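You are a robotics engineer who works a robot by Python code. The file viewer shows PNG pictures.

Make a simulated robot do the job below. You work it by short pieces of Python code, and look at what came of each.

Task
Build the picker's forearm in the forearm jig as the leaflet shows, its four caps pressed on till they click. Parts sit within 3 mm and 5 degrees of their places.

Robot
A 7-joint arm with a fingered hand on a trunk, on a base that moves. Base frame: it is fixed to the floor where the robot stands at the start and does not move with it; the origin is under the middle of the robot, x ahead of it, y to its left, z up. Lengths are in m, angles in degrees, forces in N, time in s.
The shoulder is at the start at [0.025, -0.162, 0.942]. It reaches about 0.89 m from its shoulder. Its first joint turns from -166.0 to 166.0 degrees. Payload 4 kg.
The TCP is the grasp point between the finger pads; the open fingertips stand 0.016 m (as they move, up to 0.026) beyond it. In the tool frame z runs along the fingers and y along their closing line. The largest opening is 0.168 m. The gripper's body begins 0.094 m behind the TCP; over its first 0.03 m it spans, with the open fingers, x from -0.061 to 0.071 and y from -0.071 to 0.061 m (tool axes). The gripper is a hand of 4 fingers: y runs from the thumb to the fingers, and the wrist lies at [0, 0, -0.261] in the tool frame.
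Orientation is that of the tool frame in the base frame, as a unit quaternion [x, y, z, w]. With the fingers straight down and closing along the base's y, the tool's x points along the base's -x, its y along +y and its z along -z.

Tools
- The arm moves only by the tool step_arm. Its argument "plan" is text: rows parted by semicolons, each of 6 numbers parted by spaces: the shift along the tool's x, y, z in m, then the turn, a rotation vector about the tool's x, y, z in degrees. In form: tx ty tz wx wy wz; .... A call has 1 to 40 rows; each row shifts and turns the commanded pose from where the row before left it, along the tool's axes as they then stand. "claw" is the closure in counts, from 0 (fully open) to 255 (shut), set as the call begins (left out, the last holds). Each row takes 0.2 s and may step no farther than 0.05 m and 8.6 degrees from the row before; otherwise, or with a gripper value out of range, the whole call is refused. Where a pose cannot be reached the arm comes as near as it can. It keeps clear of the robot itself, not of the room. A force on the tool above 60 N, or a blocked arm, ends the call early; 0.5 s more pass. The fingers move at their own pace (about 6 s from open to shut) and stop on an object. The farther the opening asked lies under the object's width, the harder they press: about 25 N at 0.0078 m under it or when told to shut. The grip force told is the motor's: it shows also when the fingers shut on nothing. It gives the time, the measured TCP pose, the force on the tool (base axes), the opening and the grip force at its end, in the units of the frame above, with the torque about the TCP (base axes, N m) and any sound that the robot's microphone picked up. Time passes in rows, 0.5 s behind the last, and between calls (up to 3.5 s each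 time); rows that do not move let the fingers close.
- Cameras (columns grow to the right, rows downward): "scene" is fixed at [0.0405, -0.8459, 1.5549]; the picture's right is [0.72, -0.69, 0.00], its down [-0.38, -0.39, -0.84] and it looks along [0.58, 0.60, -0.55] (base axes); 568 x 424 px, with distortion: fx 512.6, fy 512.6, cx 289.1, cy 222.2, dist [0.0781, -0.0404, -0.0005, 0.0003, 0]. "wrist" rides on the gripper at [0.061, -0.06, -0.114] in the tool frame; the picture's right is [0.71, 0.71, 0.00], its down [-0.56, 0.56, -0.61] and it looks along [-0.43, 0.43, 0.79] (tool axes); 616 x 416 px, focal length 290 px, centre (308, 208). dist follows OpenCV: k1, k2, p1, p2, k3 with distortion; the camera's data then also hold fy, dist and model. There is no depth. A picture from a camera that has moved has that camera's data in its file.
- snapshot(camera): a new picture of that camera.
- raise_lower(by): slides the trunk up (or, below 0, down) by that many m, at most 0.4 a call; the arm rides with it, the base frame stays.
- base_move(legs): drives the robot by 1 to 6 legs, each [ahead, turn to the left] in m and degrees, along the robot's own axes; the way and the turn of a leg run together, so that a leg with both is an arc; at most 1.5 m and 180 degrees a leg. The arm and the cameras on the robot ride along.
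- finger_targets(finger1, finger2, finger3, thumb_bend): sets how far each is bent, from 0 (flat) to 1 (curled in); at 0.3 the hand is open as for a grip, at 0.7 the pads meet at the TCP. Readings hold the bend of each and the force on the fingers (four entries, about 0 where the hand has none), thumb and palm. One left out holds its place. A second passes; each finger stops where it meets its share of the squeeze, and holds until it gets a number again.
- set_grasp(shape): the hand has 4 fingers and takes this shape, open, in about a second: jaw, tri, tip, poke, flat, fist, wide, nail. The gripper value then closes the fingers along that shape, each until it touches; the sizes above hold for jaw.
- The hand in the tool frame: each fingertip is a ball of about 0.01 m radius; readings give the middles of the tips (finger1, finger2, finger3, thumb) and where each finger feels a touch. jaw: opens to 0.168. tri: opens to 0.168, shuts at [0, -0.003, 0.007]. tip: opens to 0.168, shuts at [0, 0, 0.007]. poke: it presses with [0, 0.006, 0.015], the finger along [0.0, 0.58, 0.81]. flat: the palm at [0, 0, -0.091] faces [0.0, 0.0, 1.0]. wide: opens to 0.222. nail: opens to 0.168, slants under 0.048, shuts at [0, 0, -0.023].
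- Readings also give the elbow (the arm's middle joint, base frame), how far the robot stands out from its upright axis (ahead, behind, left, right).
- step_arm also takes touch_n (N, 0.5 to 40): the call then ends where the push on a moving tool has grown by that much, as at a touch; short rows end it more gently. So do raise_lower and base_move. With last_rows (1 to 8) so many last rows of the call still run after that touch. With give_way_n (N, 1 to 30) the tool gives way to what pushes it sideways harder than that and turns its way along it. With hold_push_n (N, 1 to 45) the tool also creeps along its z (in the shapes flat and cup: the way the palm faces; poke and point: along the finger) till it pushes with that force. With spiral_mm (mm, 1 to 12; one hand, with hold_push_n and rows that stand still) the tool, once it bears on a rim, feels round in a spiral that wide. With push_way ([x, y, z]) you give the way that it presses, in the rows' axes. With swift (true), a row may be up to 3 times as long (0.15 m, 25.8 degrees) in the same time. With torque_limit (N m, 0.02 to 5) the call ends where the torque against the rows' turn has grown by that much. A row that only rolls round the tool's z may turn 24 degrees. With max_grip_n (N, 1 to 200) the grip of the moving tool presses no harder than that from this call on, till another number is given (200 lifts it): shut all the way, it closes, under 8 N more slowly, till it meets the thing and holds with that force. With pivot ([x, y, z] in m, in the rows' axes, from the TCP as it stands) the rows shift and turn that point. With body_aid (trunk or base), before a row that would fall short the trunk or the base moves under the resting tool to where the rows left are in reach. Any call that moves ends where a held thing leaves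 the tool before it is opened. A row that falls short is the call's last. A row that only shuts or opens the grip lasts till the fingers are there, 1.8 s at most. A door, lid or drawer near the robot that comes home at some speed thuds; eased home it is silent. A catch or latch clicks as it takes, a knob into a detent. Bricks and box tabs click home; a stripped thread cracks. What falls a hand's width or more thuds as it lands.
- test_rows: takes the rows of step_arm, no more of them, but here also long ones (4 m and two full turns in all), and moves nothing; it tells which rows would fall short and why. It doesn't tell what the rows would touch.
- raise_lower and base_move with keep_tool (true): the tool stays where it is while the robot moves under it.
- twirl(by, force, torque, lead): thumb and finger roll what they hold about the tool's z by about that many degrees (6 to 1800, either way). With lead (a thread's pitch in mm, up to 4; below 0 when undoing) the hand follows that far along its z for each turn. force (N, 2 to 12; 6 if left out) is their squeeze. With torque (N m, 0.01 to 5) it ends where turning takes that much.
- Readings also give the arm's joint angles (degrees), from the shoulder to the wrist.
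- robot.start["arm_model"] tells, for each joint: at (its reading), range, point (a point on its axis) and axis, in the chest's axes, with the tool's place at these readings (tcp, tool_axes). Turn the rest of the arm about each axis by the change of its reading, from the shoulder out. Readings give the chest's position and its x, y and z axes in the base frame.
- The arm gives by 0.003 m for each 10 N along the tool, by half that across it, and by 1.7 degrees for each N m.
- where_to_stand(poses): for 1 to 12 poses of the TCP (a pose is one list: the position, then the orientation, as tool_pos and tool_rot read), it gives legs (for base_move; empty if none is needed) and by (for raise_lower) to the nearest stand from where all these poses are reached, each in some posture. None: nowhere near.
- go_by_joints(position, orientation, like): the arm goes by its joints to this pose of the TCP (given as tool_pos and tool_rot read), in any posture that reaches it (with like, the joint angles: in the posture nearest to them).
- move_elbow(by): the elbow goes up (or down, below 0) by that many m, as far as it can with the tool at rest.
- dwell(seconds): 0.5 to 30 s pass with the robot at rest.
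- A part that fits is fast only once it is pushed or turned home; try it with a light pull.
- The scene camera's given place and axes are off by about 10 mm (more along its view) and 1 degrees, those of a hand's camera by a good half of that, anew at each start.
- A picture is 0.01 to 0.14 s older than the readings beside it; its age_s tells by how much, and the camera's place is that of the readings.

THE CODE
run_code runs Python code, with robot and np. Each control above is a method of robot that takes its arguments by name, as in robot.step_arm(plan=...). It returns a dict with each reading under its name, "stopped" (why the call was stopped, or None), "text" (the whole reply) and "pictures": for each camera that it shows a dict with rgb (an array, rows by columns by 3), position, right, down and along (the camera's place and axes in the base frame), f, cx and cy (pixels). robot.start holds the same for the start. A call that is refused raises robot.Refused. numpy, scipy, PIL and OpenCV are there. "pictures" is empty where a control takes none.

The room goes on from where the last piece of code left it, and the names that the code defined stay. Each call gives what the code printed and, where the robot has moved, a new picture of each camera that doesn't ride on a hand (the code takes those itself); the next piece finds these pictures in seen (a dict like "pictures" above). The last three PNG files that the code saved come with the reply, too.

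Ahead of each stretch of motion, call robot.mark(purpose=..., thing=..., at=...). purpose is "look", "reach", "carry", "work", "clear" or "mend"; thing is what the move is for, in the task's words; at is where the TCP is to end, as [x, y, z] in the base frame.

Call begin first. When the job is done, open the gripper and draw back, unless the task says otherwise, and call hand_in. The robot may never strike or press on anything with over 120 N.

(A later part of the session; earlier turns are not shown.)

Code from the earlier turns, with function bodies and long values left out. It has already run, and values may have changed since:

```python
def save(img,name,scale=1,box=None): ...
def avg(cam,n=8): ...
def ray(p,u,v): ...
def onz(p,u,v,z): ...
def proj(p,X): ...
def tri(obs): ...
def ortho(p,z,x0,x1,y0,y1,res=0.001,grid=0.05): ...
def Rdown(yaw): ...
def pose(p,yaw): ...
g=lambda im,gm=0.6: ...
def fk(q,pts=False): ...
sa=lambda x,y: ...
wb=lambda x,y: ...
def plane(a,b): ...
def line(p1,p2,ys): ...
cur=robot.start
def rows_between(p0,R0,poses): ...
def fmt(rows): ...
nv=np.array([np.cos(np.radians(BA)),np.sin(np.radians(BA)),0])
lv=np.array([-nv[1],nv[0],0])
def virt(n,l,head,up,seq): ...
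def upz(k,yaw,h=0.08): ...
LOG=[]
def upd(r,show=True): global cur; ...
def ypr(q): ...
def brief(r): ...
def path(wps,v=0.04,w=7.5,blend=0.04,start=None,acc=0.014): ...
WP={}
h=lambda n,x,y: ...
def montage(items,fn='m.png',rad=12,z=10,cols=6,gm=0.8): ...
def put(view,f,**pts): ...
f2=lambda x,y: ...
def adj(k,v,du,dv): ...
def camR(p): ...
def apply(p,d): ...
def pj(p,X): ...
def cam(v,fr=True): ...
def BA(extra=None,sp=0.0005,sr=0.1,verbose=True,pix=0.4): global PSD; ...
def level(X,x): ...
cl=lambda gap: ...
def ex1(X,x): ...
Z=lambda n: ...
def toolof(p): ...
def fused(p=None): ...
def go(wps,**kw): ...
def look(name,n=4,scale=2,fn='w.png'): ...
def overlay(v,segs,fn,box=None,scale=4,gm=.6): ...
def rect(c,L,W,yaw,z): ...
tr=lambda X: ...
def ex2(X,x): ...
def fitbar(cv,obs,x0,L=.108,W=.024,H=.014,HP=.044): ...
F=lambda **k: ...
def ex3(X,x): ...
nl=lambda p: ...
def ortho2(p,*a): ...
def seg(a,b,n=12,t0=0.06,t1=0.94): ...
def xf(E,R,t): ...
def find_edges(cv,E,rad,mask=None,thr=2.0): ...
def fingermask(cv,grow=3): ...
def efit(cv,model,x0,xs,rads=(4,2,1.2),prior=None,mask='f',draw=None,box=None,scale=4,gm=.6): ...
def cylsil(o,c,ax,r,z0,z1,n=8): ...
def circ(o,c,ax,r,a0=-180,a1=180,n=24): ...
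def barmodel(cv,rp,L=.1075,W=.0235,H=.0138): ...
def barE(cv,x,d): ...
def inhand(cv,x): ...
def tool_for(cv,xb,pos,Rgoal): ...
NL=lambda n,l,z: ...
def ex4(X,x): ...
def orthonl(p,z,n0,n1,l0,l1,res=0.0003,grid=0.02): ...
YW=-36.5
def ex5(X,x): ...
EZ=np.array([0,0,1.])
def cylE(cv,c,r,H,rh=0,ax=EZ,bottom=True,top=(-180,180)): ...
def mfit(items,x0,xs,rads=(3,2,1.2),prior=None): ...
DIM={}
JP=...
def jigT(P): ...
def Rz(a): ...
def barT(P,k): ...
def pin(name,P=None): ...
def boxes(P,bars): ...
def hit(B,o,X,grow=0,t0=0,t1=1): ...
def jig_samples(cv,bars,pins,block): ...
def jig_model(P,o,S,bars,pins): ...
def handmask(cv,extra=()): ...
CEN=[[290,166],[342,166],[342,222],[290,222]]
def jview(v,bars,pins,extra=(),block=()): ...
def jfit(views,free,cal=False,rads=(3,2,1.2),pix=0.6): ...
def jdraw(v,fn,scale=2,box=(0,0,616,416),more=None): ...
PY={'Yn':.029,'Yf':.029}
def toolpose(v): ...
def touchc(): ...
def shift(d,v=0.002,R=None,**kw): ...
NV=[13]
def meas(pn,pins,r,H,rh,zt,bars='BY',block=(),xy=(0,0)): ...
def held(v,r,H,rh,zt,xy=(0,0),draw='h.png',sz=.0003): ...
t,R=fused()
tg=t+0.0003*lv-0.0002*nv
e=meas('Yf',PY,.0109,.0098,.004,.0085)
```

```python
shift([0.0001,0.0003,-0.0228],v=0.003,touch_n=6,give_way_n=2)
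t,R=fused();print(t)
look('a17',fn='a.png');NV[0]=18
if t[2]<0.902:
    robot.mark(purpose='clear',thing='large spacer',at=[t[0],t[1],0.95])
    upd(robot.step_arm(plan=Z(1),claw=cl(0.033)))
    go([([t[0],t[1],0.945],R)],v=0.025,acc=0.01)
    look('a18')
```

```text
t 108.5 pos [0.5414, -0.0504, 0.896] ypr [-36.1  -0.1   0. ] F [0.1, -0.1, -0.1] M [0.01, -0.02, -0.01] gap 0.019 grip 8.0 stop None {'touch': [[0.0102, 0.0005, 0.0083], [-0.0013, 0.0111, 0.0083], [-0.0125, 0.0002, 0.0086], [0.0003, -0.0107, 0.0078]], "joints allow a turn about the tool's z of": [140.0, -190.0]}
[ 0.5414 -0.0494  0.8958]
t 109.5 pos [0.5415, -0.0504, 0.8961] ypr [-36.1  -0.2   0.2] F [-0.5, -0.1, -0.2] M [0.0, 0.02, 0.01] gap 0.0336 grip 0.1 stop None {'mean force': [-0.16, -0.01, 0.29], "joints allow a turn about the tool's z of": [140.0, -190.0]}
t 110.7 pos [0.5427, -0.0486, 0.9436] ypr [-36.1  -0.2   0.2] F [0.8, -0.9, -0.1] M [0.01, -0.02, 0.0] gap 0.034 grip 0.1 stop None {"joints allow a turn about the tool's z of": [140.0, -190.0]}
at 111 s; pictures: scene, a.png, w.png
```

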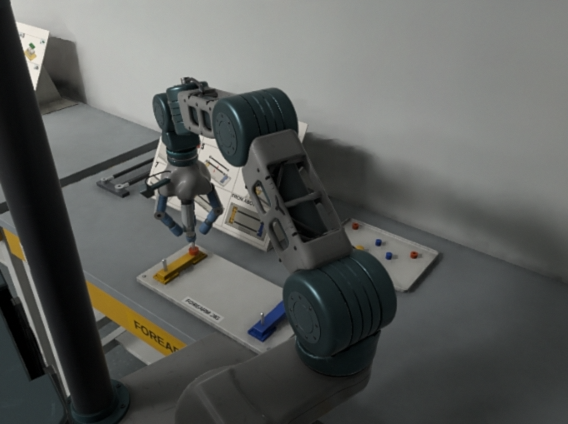

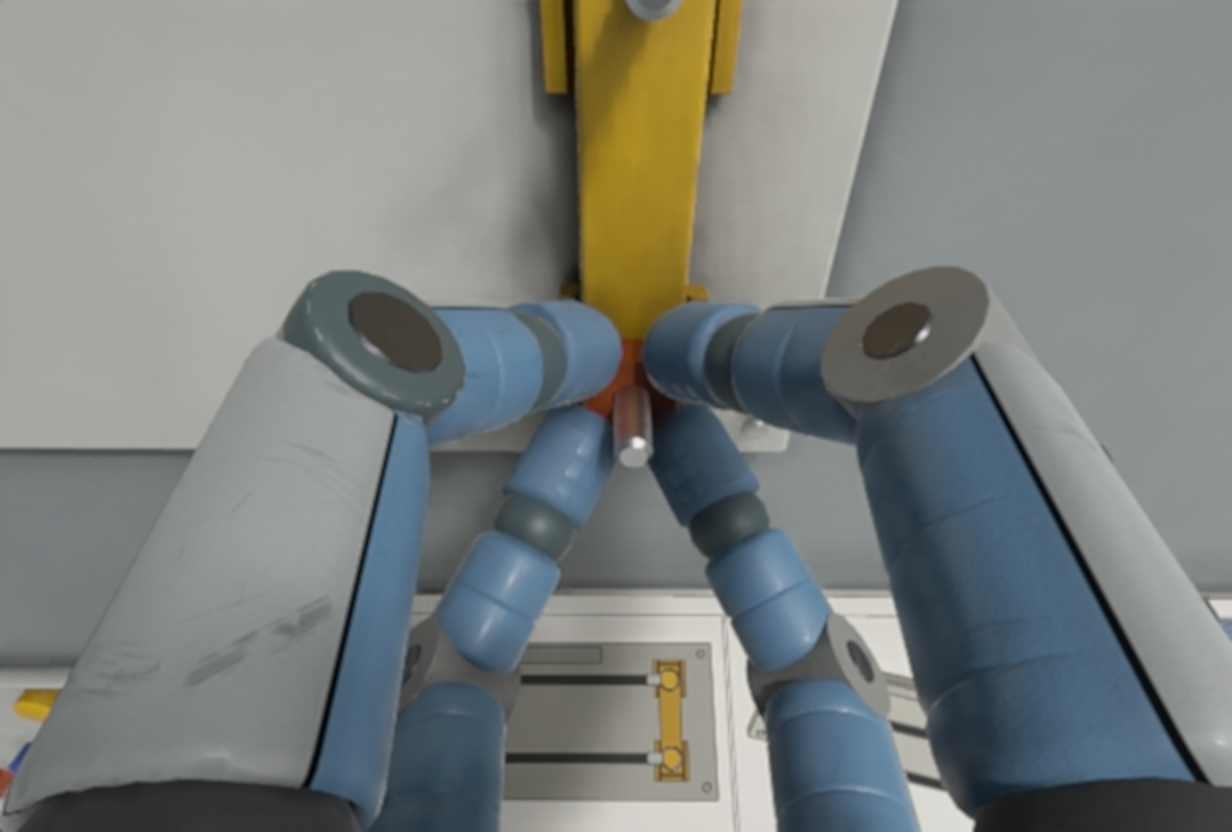

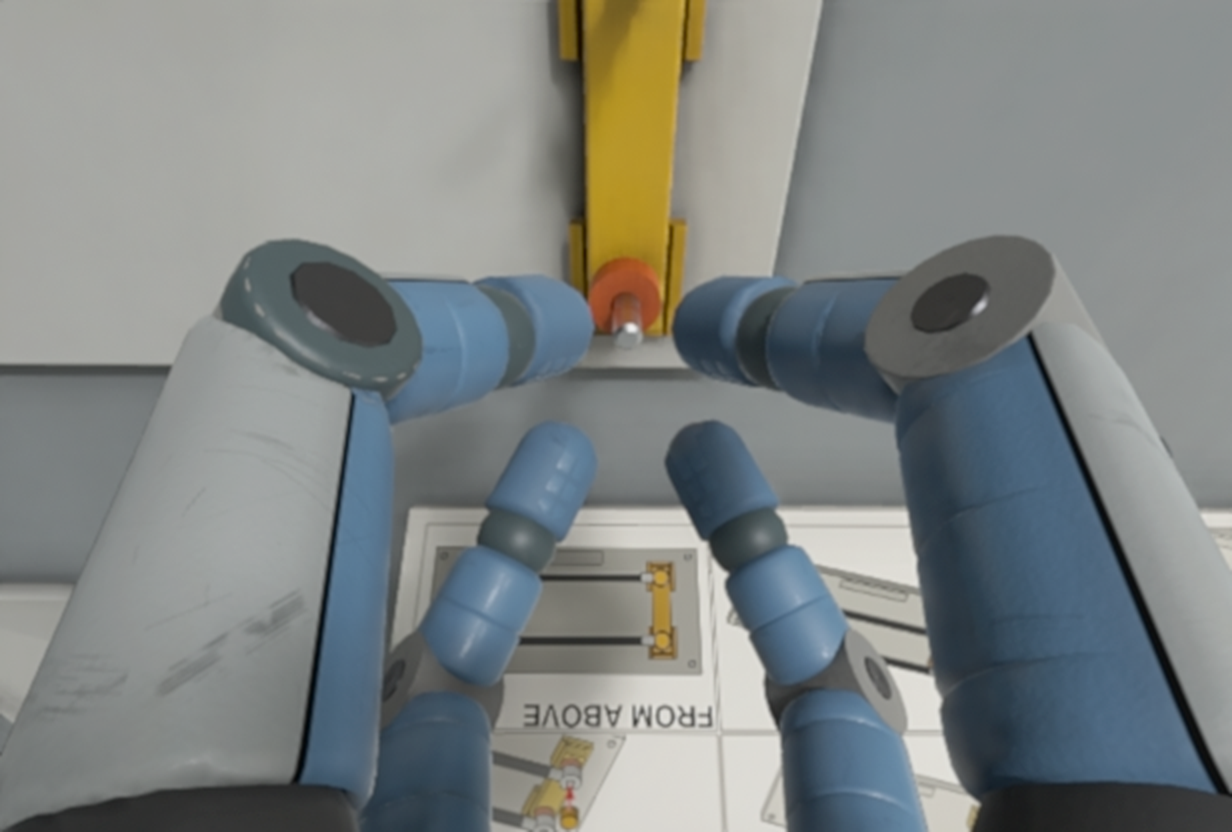

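```python
def see(fn='w.png'):
    NV[0]+=1;v='a%d'%NV[0];look(v,fn=fn);return v
def locate(v,k):
    D=DIM[k];cv=cam(v);cv['tips']=WP[v]['tips']
    x,i=efit(cv,lambda x:cylE(cv,[x[0],x[1],.8536],D[3],D[4],D[5]),D[:2],[.001]*2,rads=(6,3,1.5),draw='h.png');print(k,'at',x,'shift',(x-D[:2])*1e3,i['inl'],i['n'],'tool',WP[v]['tp']);return x
c=DIM['L1']
robot.mark(purpose='reach',thing='large spacer',at=[c[0],c[1],0.872])
go([(NL(.56,-.36,.955),Rdown(YW)),([c[0],c[1],.925],Rdown(YW)),([c[0],c[1],.890],Rdown(YW))],v=0.035,acc=0.008,extra=1)
c=locate(see(),'L1')
```

```text
t 114.8 pos [0.8136, -0.2306, 0.8901] ypr [-36.6  -0.1  -0.3] F [0.4, -0.2, 0.2] M [0.02, -0.01, 0.01] gap 0.0341 grip 0.1 stop None {"joints allow a turn about the tool's z of": [180.0, -160.0]}
L1 at [ 0.8128 -0.2294] shift [-0.8035 -0.0858] 50 61 tool [ 0.8141 -0.2306  0.891 ]
at 115 s; pictures: scene, w.png, h.png
```

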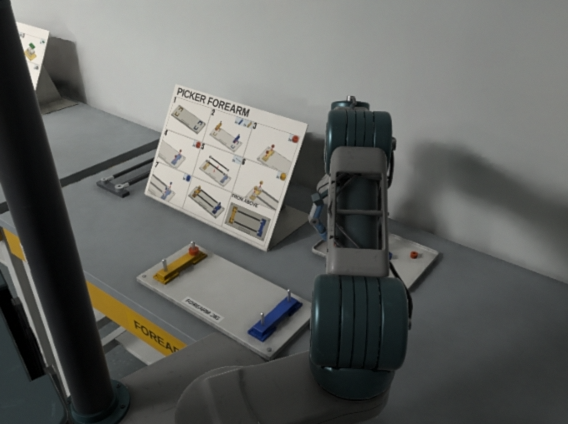

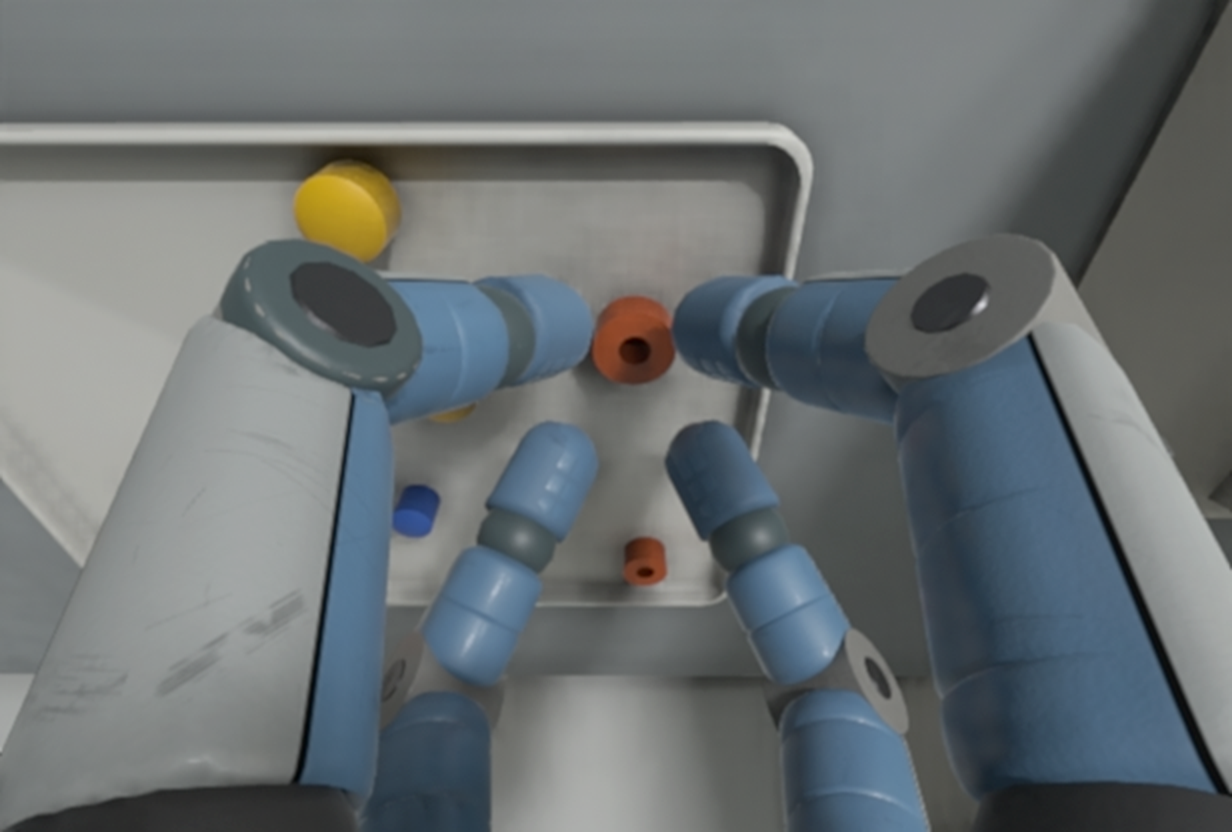

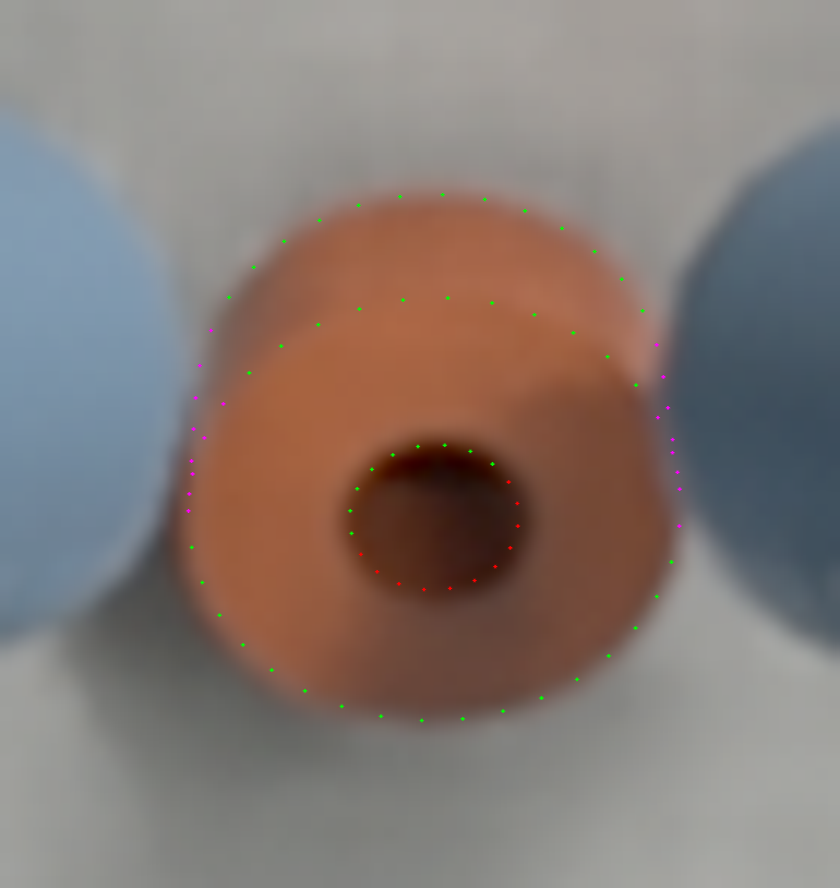

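```python
vL1='a%d'%NV[0]
def pick(c,yaw=None,grip=8):
    R=Rdown(YW if yaw is None else yaw)
    go([([c[0],c[1],.883],R),([c[0],c[1],.868],R)],v=0.0025,blend=0.003,touch_n=2.5,test=False)
    z=fused()[0][2];print('touch z',z)
    assert z<.874
    upd(robot.step_arm(plan=Z(2),claw=255,max_grip_n=grip));print(cur['finger forces'],touchc());return fused()[0][2]
zp=pick(c)
assert min(cur['finger forces'][i] for i in(0,1,2,4))>3
v=see(None);zt=zp-.8636;b=held(v,.0109,.0098,.0042,zt);t,R=fused()
tg=pin('Yn')+t-b+[0,0,.004]
robot.mark(purpose='carry',thing='large spacer',at=[tg[0],tg[1],0.896])
go([([t[0],t[1],.925],R),(NL(.56,-.35,.955),R),([tg[0],tg[1],.96],R),(tg,R)],v=0.035,acc=0.008,blend=0.04,extra=2)
BLK=[(pin('Yf')-EZ*.025,.014)]
e=meas('Yn',{'Yn':.029},.0109,.0098,.0042,zt,block=BLK)
```

```text
t 117.4 pos [0.8124, -0.2296, 0.8716] ypr [-36.6  -0.1  -0.3] F [-0.3, -0.3, 0.7] M [0.02, 0.0, 0.0] gap 0.0342 grip 0.1 stop stopped in row 10: the force on the tool changed by as much as was asked; the commanded pose now lies on the row's line, as far along as the tool got {'touch': [None, [0.0001, 0.0268, 0.0183], None, None], "joints allow a turn about the tool's z of": [180.0, -160.0], 'stopped in row 10': "the force on the tool changed by as much as was asked; the commanded pose now lies on the row's line, as far along as the tool got"}
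touch z 0.8719741177791004
t 119.3 pos [0.8122, -0.2313, 0.8725] ypr [-36.6  -0.1  -0.3] F [0.4, -0.3, 1.7] M [0.01, -0.03, -0.02] gap 0.0151 grip 7.9 stop None {'mean force': [0.0, -0.09, 1.15], 'touch': [[0.0104, -0.0008, 0.0083], [-0.0001, 0.0123, 0.008], [-0.0113, 0.0006, 0.0081], [-0.0004, -0.0093, 0.0077]], "joints allow a turn about the tool's z of": [180.0, -160.0]}
[5.3, 7.3, 6.1, 0.1, 8.5, 0.0] [-0.45   1.5    8.025]
in hand [-0.2976  1.5323  8.6567  4.1543] 41 45 0.23
t 124.0 pos [0.4599, -0.0591, 0.9315] ypr [-36.5   0.1  -0. ] F [0.1, -0.4, 0.5] M [0.0, -0.01, -0.02] gap 0.0153 grip 7.8 stop None {'mean force': [-0.41, -0.14, -0.04], 'touch': [[0.0099, 0.0005, 0.0081], [0.0007, 0.012, 0.0084], [-0.01, -0.0001, 0.008], [-0.0006, -0.0092, 0.0069]], "joints allow a turn about the tool's z of": [130.0, -200.0]}
a21 61 59 [ 0.24  0.08 -0.22 -0.02 -0.02 -0.03]
in hand [0.0575 1.2661 8.7082 4.1489] 37 41 0.3
a21 tool [ 0.4589 -0.0592  0.9317] offset n,l,z mm [ 3.1572 -1.4665 -5.6051]
at 124 s; pictures: scene, h.png, w.png
```

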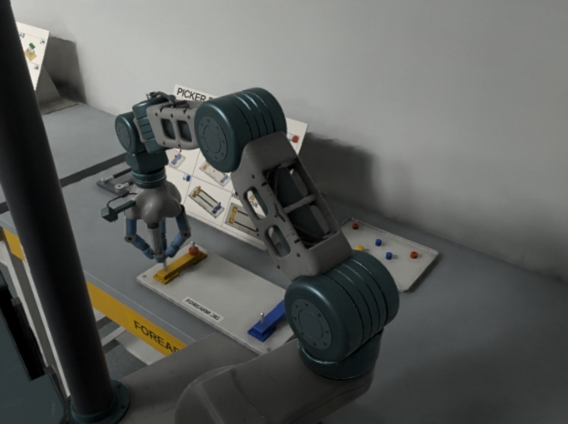

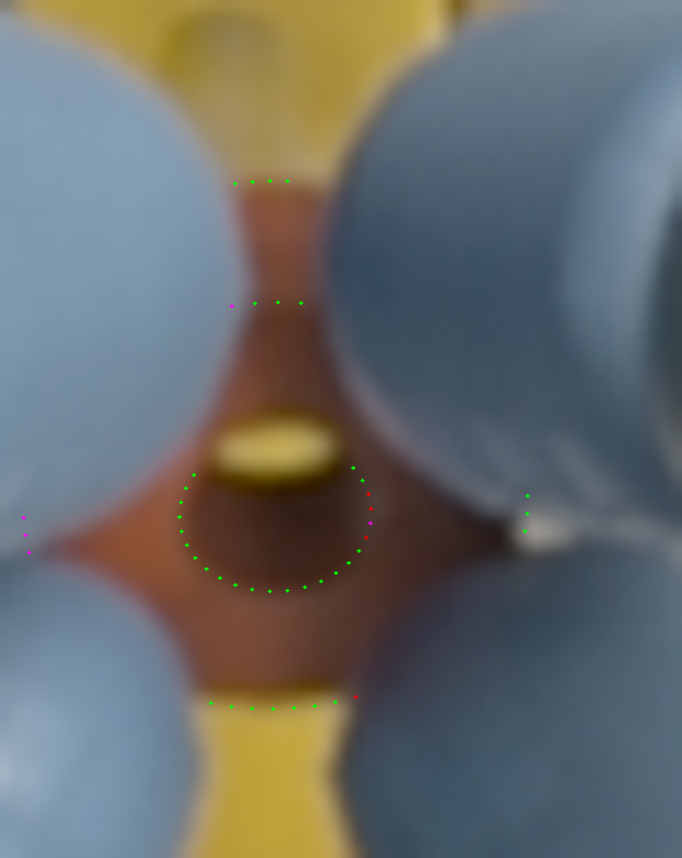

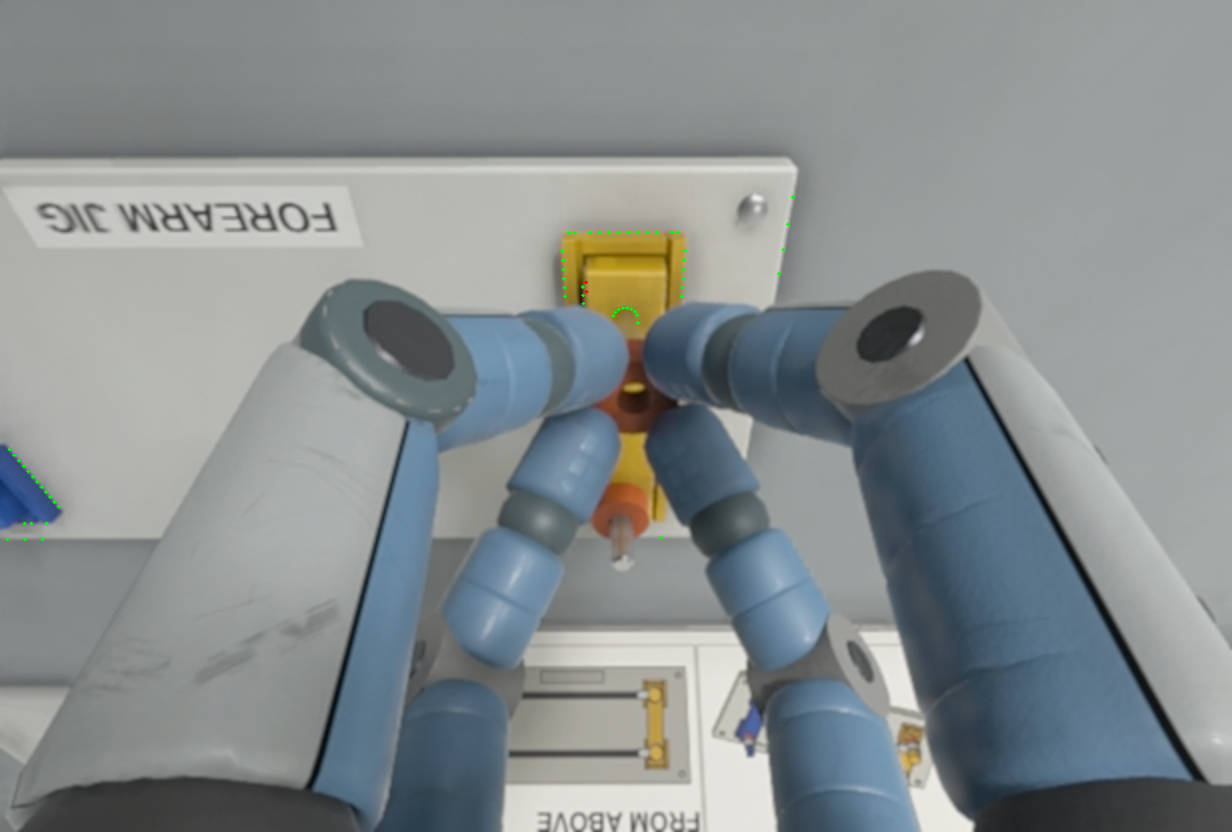

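```python
def meas(pn,pins,r,H,rh,zt,bars='BY',block=(),xy=(0,0),free=True):
    v=see(None);jview(v,bars,pins,[CEN],block);k=pn[0];jfit([v],[k+'n',k+'l',k+'y'] if free else []);b=held(v,r,H,rh,zt,xy);e=pin(pn)-b
    print(v,'tool',WP[v]['tp'],'bar',np.round([JP[k+'n']*1e3,JP[k+'l']*1e3,JP[k+'y']],2),'offset n,l,z mm',nl(e)*1e3);jdraw(v,'w.png');return e
def centre(e,args,kw,tol=.0007,h=.001):
    for i in range(3):
        if i and np.linalg.norm(e[:2])<tol:break
        gn=1 if i==0 else .8
        shift([e[0]*gn,e[1]*gn,e[2]+h],extra=2);e=meas(*args,**kw)
    return e
def thread(e,depth=.006):
    t,R=fused();tg=t+[e[0]*.6,e[1]*.6,0]
    go([(tg-[0,0,.0005],R),(tg+[0,0,e[2]-depth],R)],v=0.0008,blend=0.0002,touch_n=4,test=False)
args=('Yn',{'Yn':.029,'Yf':.018},.0109,.0098,.0042,zt);kw=dict(block=BLK,xy=(0,.001))
e=centre(e,args,kw)
if np.linalg.norm(e[:2])<.0009:
    thread(e);e=meas(*args,**kw)
```

```text
t 125.5 pos [0.464, -0.0587, 0.9267] ypr [-36.5   0.1  -0. ] F [0.0, 0.3, 0.1] M [0.0, 0.0, -0.01] gap 0.0151 grip 7.9 stop None {'mean force': [0.08, 0.24, -0.25], 'touch': [[0.0101, 0.0006, 0.0074], [0.0, 0.0106, 0.0092], [-0.0111, 0.0003, 0.0094], [0.0005, -0.0084, 0.008]], "joints allow a turn about the tool's z of": [130.0, -200.0]}
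a22 85 80 [ 0.19 -0.09 -0.24 -0.01 -0.03 -0.04]
in hand [0.06   1.0587 8.7134 4.1478] 36 39 0.3
a22 tool [ 0.4633 -0.0592  0.927 ] bar [-0.6   0.06 -0.19] offset n,l,z mm [-1.1944 -0.8949 -0.7612]
t 126.6 pos [0.4633, -0.0603, 0.927] ypr [-36.5   0.1  -0. ] F [0.5, 0.8, 0.1] M [0.02, 0.0, 0.03] gap 0.0157 grip 7.8 stop None {'mean force': [0.15, 0.36, -0.13], 'touch': [[0.0097, 0.0, 0.0074], [0.0, 0.0103, 0.0079], [-0.011, -0.0002, 0.0073], [0.0001, -0.0091, 0.0079]], "joints allow a turn about the tool's z of": [130.0, -200.0]}
a23 86 80 [ 0.27  0.03  0.15 -0.   -0.02 -0.  ]
in hand [0.0167 0.9871 8.7227 4.1375] 36 44 0.24
a23 tool [ 0.4631 -0.0612  0.9271] bar [-0.46 -0.16 -0.25] offset n,l,z mm [-0.8318  0.8283 -0.5922]
t 127.7 pos [0.4633, -0.0603, 0.927] ypr [-36.5   0.1  -0. ] F [-0.1, 0.6, 0.3] M [0.02, 0.01, 0.0] gap 0.0151 grip 8.1 stop None {'mean force': [0.25, -0.17, -0.62], 'touch': [[0.01, 0.0, 0.0087], [0.0001, 0.0117, 0.0083], [-0.0114, 0.0008, 0.0073], [-0.0003, -0.0092, 0.0095]], "joints allow a turn about the tool's z of": [130.0, -200.0]}
a24 83 74 [ 0.34 -0.14  0.04  0.01 -0.01 -0.01]
in hand [-0.0174  0.8939  8.7191  4.1181] 38 43 0.27
a24 tool [ 0.4634 -0.0612  0.9271] bar [-0.44 -0.16 -0.32] offset n,l,z mm [-0.8145  0.9467 -0.5564]
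at 128 s; pictures: scene, h.png, w.png
```

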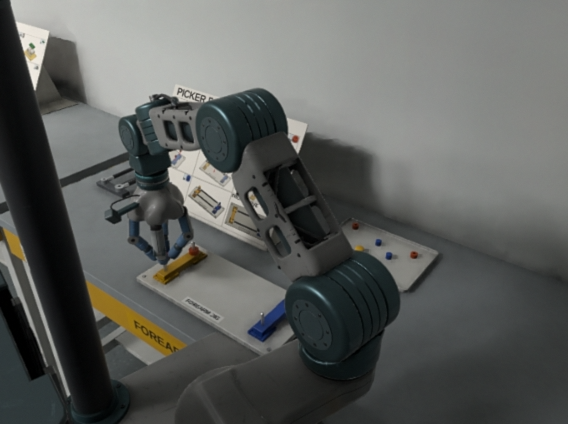

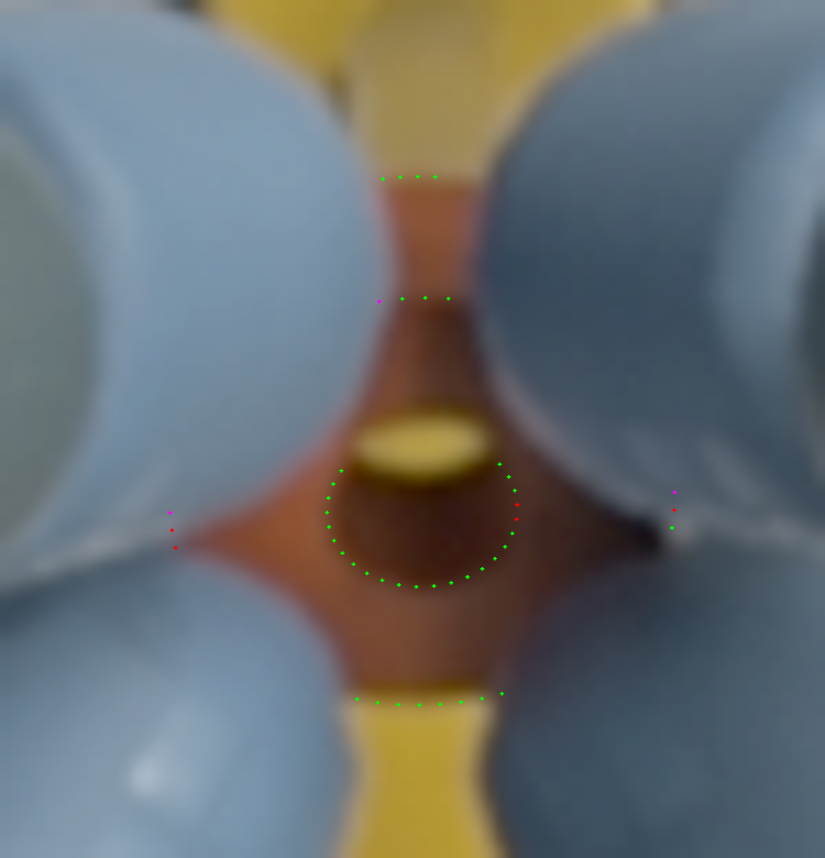

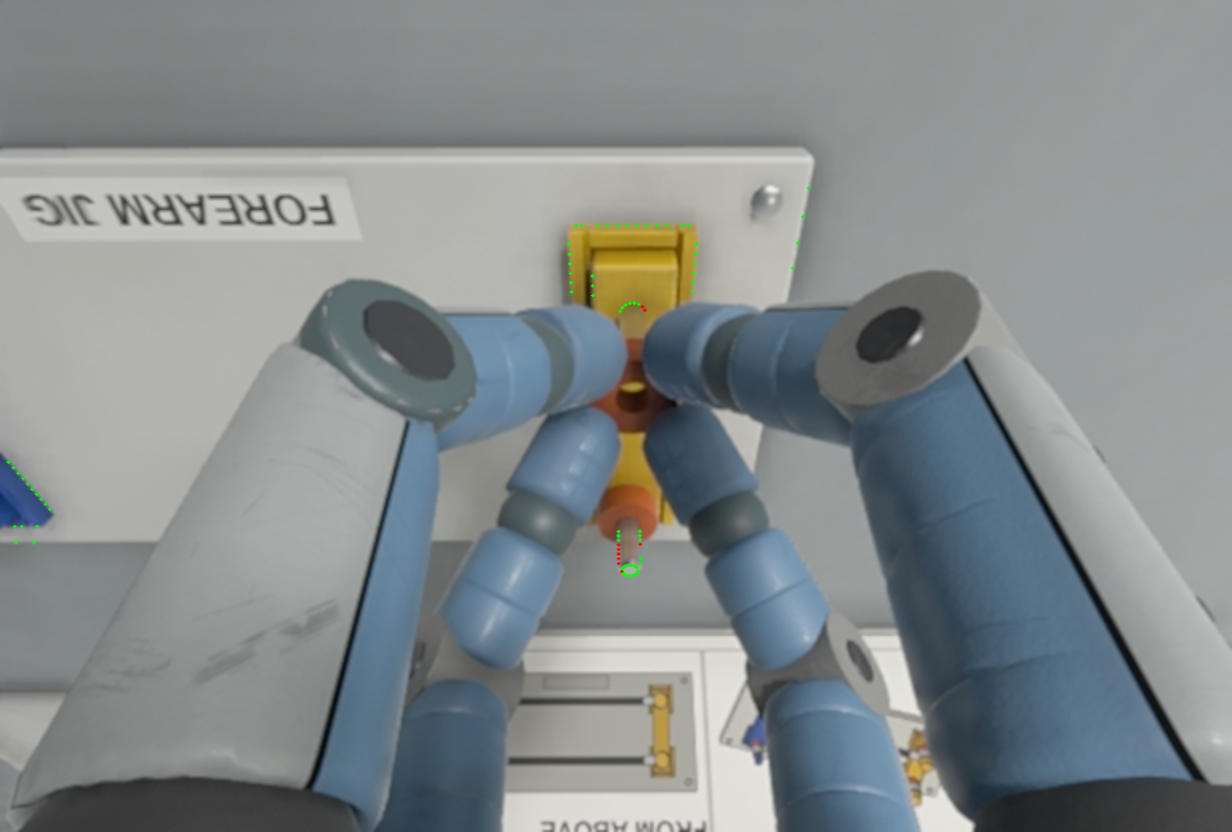

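```python
thread(e*[.3,.3,1]);e=meas(*args,**kw)
```

```text
t 130.0 pos [0.464, -0.0612, 0.9204] ypr [-36.5   0.1  -0. ] F [0.2, 0.3, 0.2] M [0.01, 0.0, -0.01] gap 0.0159 grip 8.1 stop None {'touch': [[0.0102, -0.0005, 0.0082], [-0.0011, 0.0108, 0.0081], [-0.0109, -0.0006, 0.0079], [-0.0009, -0.0087, 0.0077]], "joints allow a turn about the tool's z of": [130.0, -200.0]}
a25 74 70 [ 0.35 -0.33 -0.18  0.01 -0.04 -0.02]
in hand [-0.1944  1.1217  8.7113  4.1665] 36 40 0.16
a25 tool [ 0.4637 -0.0612  0.9208] bar [ 0.59 -0.51  0.31] offset n,l,z mm [-0.0782  0.1584  5.6299]
at 130 s; pictures: scene, h.png, w.png
```

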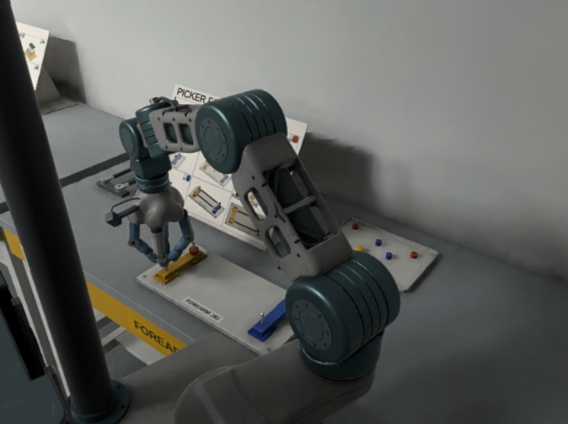

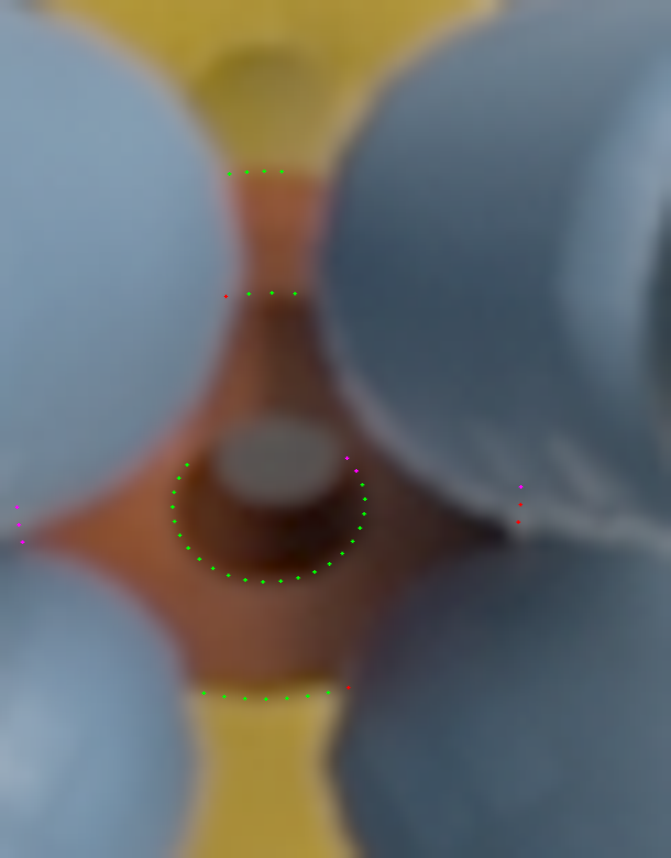

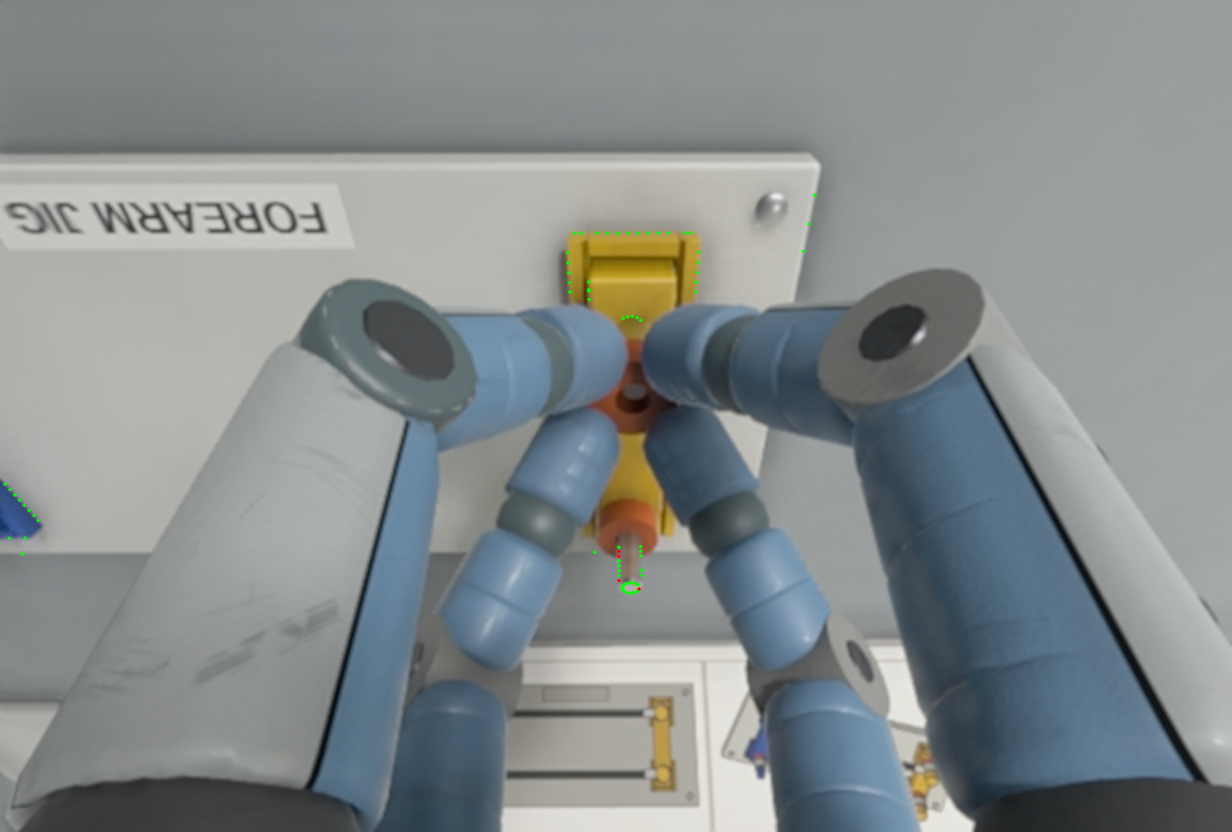

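```python
def seat(e,thing,gap):
    shift([0,0,e[2]-0.0295],v=0.003,touch_n=6,give_way_n=2)
    t,R=fused();print(t);assert t[2]<0.902
    robot.mark(purpose='clear',thing=thing,at=[t[0],t[1],0.945])
    upd(robot.step_arm(plan=Z(1),claw=cl(gap)))
    go([([t[0],t[1],0.94],R)],v=0.025,acc=0.01)
    return see('a.png')
seat(e,'large spacer',.033)
c=DIM['s2']
robot.mark(purpose='reach',thing='small spacer',at=[c[0],c[1],0.872])
go([(NL(.56,-.34,.96),Rdown(YW)),([c[0],c[1],.925],Rdown(YW)),([c[0],c[1],.890],Rdown(YW))],v=0.035,acc=0.008,extra=1,claw=cl(.027))
vs2=see();c=locate(vs2,'s2')
```

```text
t 131.9 pos [0.464, -0.0607, 0.8971] ypr [-36.5   0.1  -0. ] F [0.2, -0.2, -0.7] M [0.0, 0.0, 0.02] gap 0.016 grip 8.4 stop None {'touch': [[0.01, -0.0004, 0.008], [-0.0008, 0.0115, 0.0085], [-0.0106, 0.0001, 0.0082], [-0.0004, -0.0091, 0.0081]], "joints allow a turn about the tool's z of": [130.0, -200.0]}
[ 0.4636 -0.0607  0.8977]
t 132.8 pos [0.464, -0.0605, 0.8969] ypr [-36.5   0.1  -0. ] F [0.5, -0.5, -0.3] M [0.01, 0.01, -0.03] gap 0.0328 grip 0.1 stop None {'mean force': [0.04, -0.24, -0.18], "joints allow a turn about the tool's z of": [130.0, -200.0]}
t 134.0 pos [0.4625, -0.0608, 0.9401] ypr [-36.5   0.3   0. ] F [0.1, 0.6, -0.5] M [0.02, -0.03, 0.01] gap 0.0329 grip 0.1 stop None {"joints allow a turn about the tool's z of": [130.0, -200.0]}
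t 138.6 pos [0.91, -0.3805, 0.8889] ypr [-36.5   0.2  -0.1] F [0.2, 0.0, 0.0] M [0.02, 0.01, 0.05] gap 0.0276 grip 0.0 stop None {"joints allow a turn about the tool's z of": [210.0, -140.0]}
s2 at [ 0.9092 -0.3766] shift [ 0.1622 -0.5662] 53 64 tool [ 0.9095 -0.3801  0.8896]
at 139 s; pictures: scene, a.png, w.png, h.png
```

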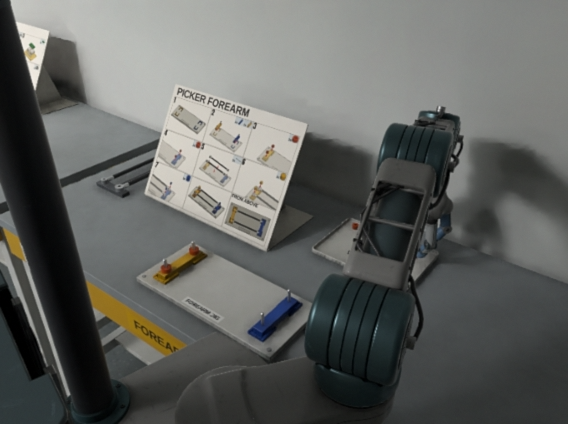

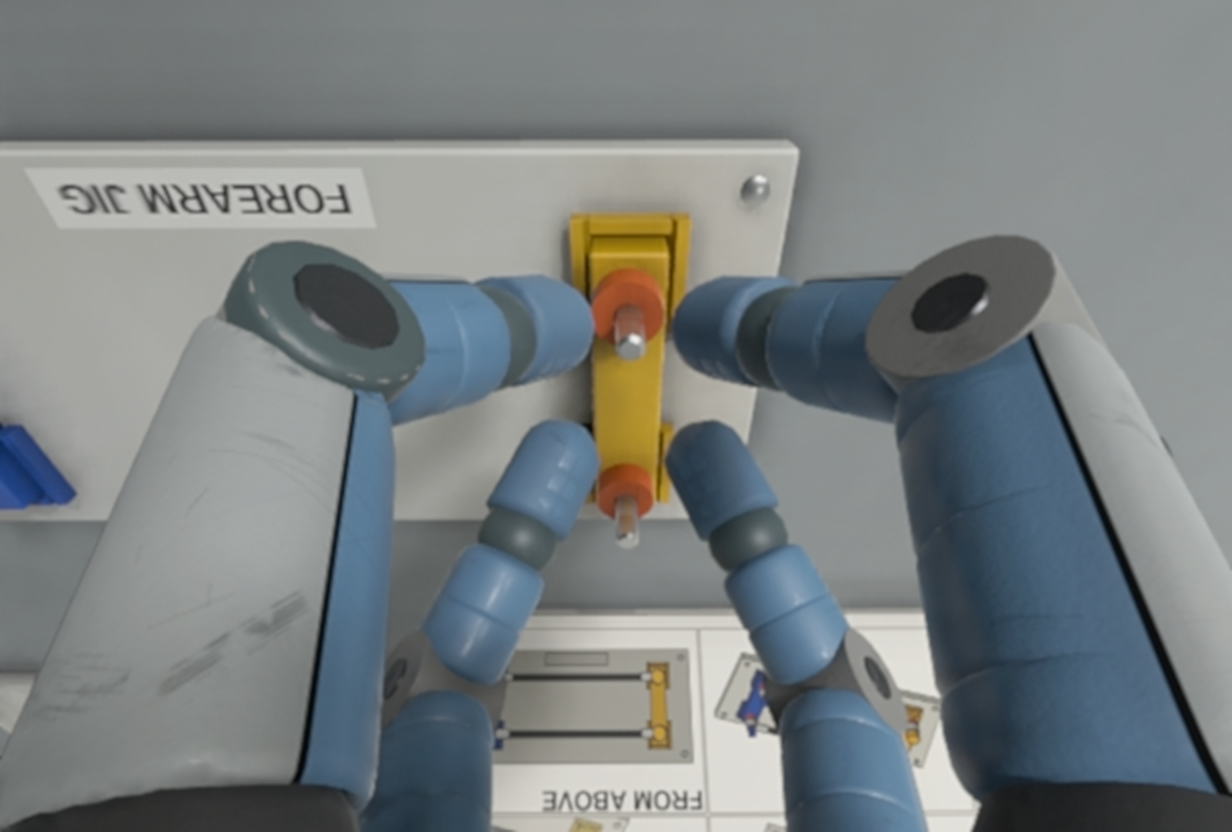

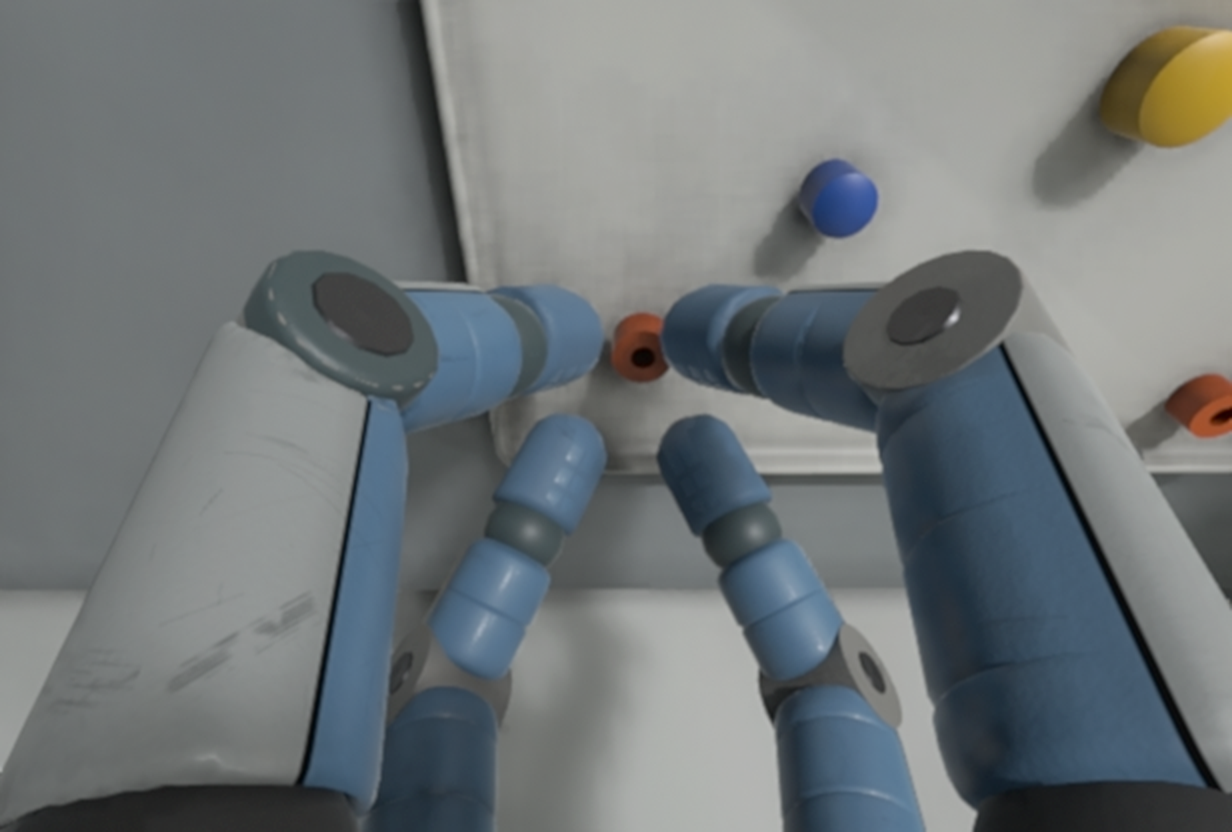

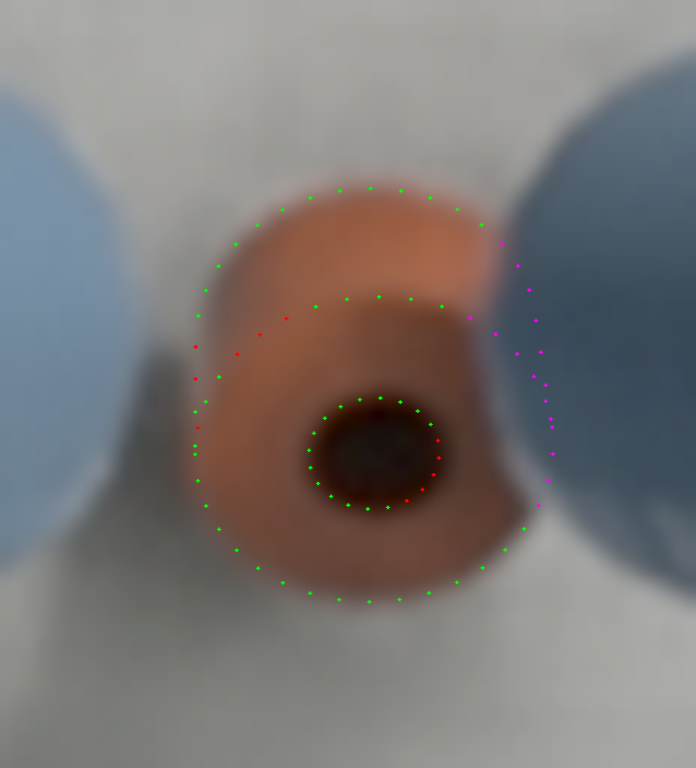

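```python
t=fused()[0];c2=c+ (t[:2]-c)*.2
zp=pick(c2)
v=see();zt=zp-.8636;b=held(v,.0079,.0098,.0031,zt);print(cur['fingertips'])
```

```text
t 141.0 pos [0.9095, -0.3731, 0.8712] ypr [-36.5   0.1  -0. ] F [0.1, 0.4, 0.6] M [-0.01, 0.02, 0.01] gap 0.0282 grip 0.2 stop stopped in row 9: the force on the tool changed by as much as was asked; the commanded pose now lies on the row's line, as far along as the tool got {'touch': [None, None, [-0.0236, -0.0006, 0.0172], None], "joints allow a turn about the tool's z of": [210.0, -140.0], 'stopped in row 9': "the force on the tool changed by as much as was asked; the commanded pose now lies on the row's line, as far along as the tool got"}
touch z 0.8719900953716543
t 142.3 pos [0.9094, -0.3732, 0.871] ypr [-36.5   0.1  -0. ] F [-0.3, -0.3, 0.8] M [0.0, 0.03, 0.03] gap 0.0142 grip 7.4 stop None {'mean force': [0.21, 0.08, 0.68], 'touch': [[0.008, 0.0012, 0.0065], [-0.0013, 0.0085, 0.0079], [-0.0079, -0.0001, 0.0065], [0.0006, -0.0068, 0.0073]], "joints allow a turn about the tool's z of": [210.0, -140.0]}
[6.4, 5.9, 6.5, 0.1, 6.1, 0.0] [0.05 0.85 7.05]
in hand [0.1234 0.8115 8.2554 3.1567] 31 36 0.34
[[0.014, -0.0002, 0.0059], [-0.0002, 0.0142, 0.0053], [-0.015, -0.0002, 0.0055], [-0.0007, -0.0141, 0.0057]]
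at 142 s; pictures: scene, w.png, h.png
```

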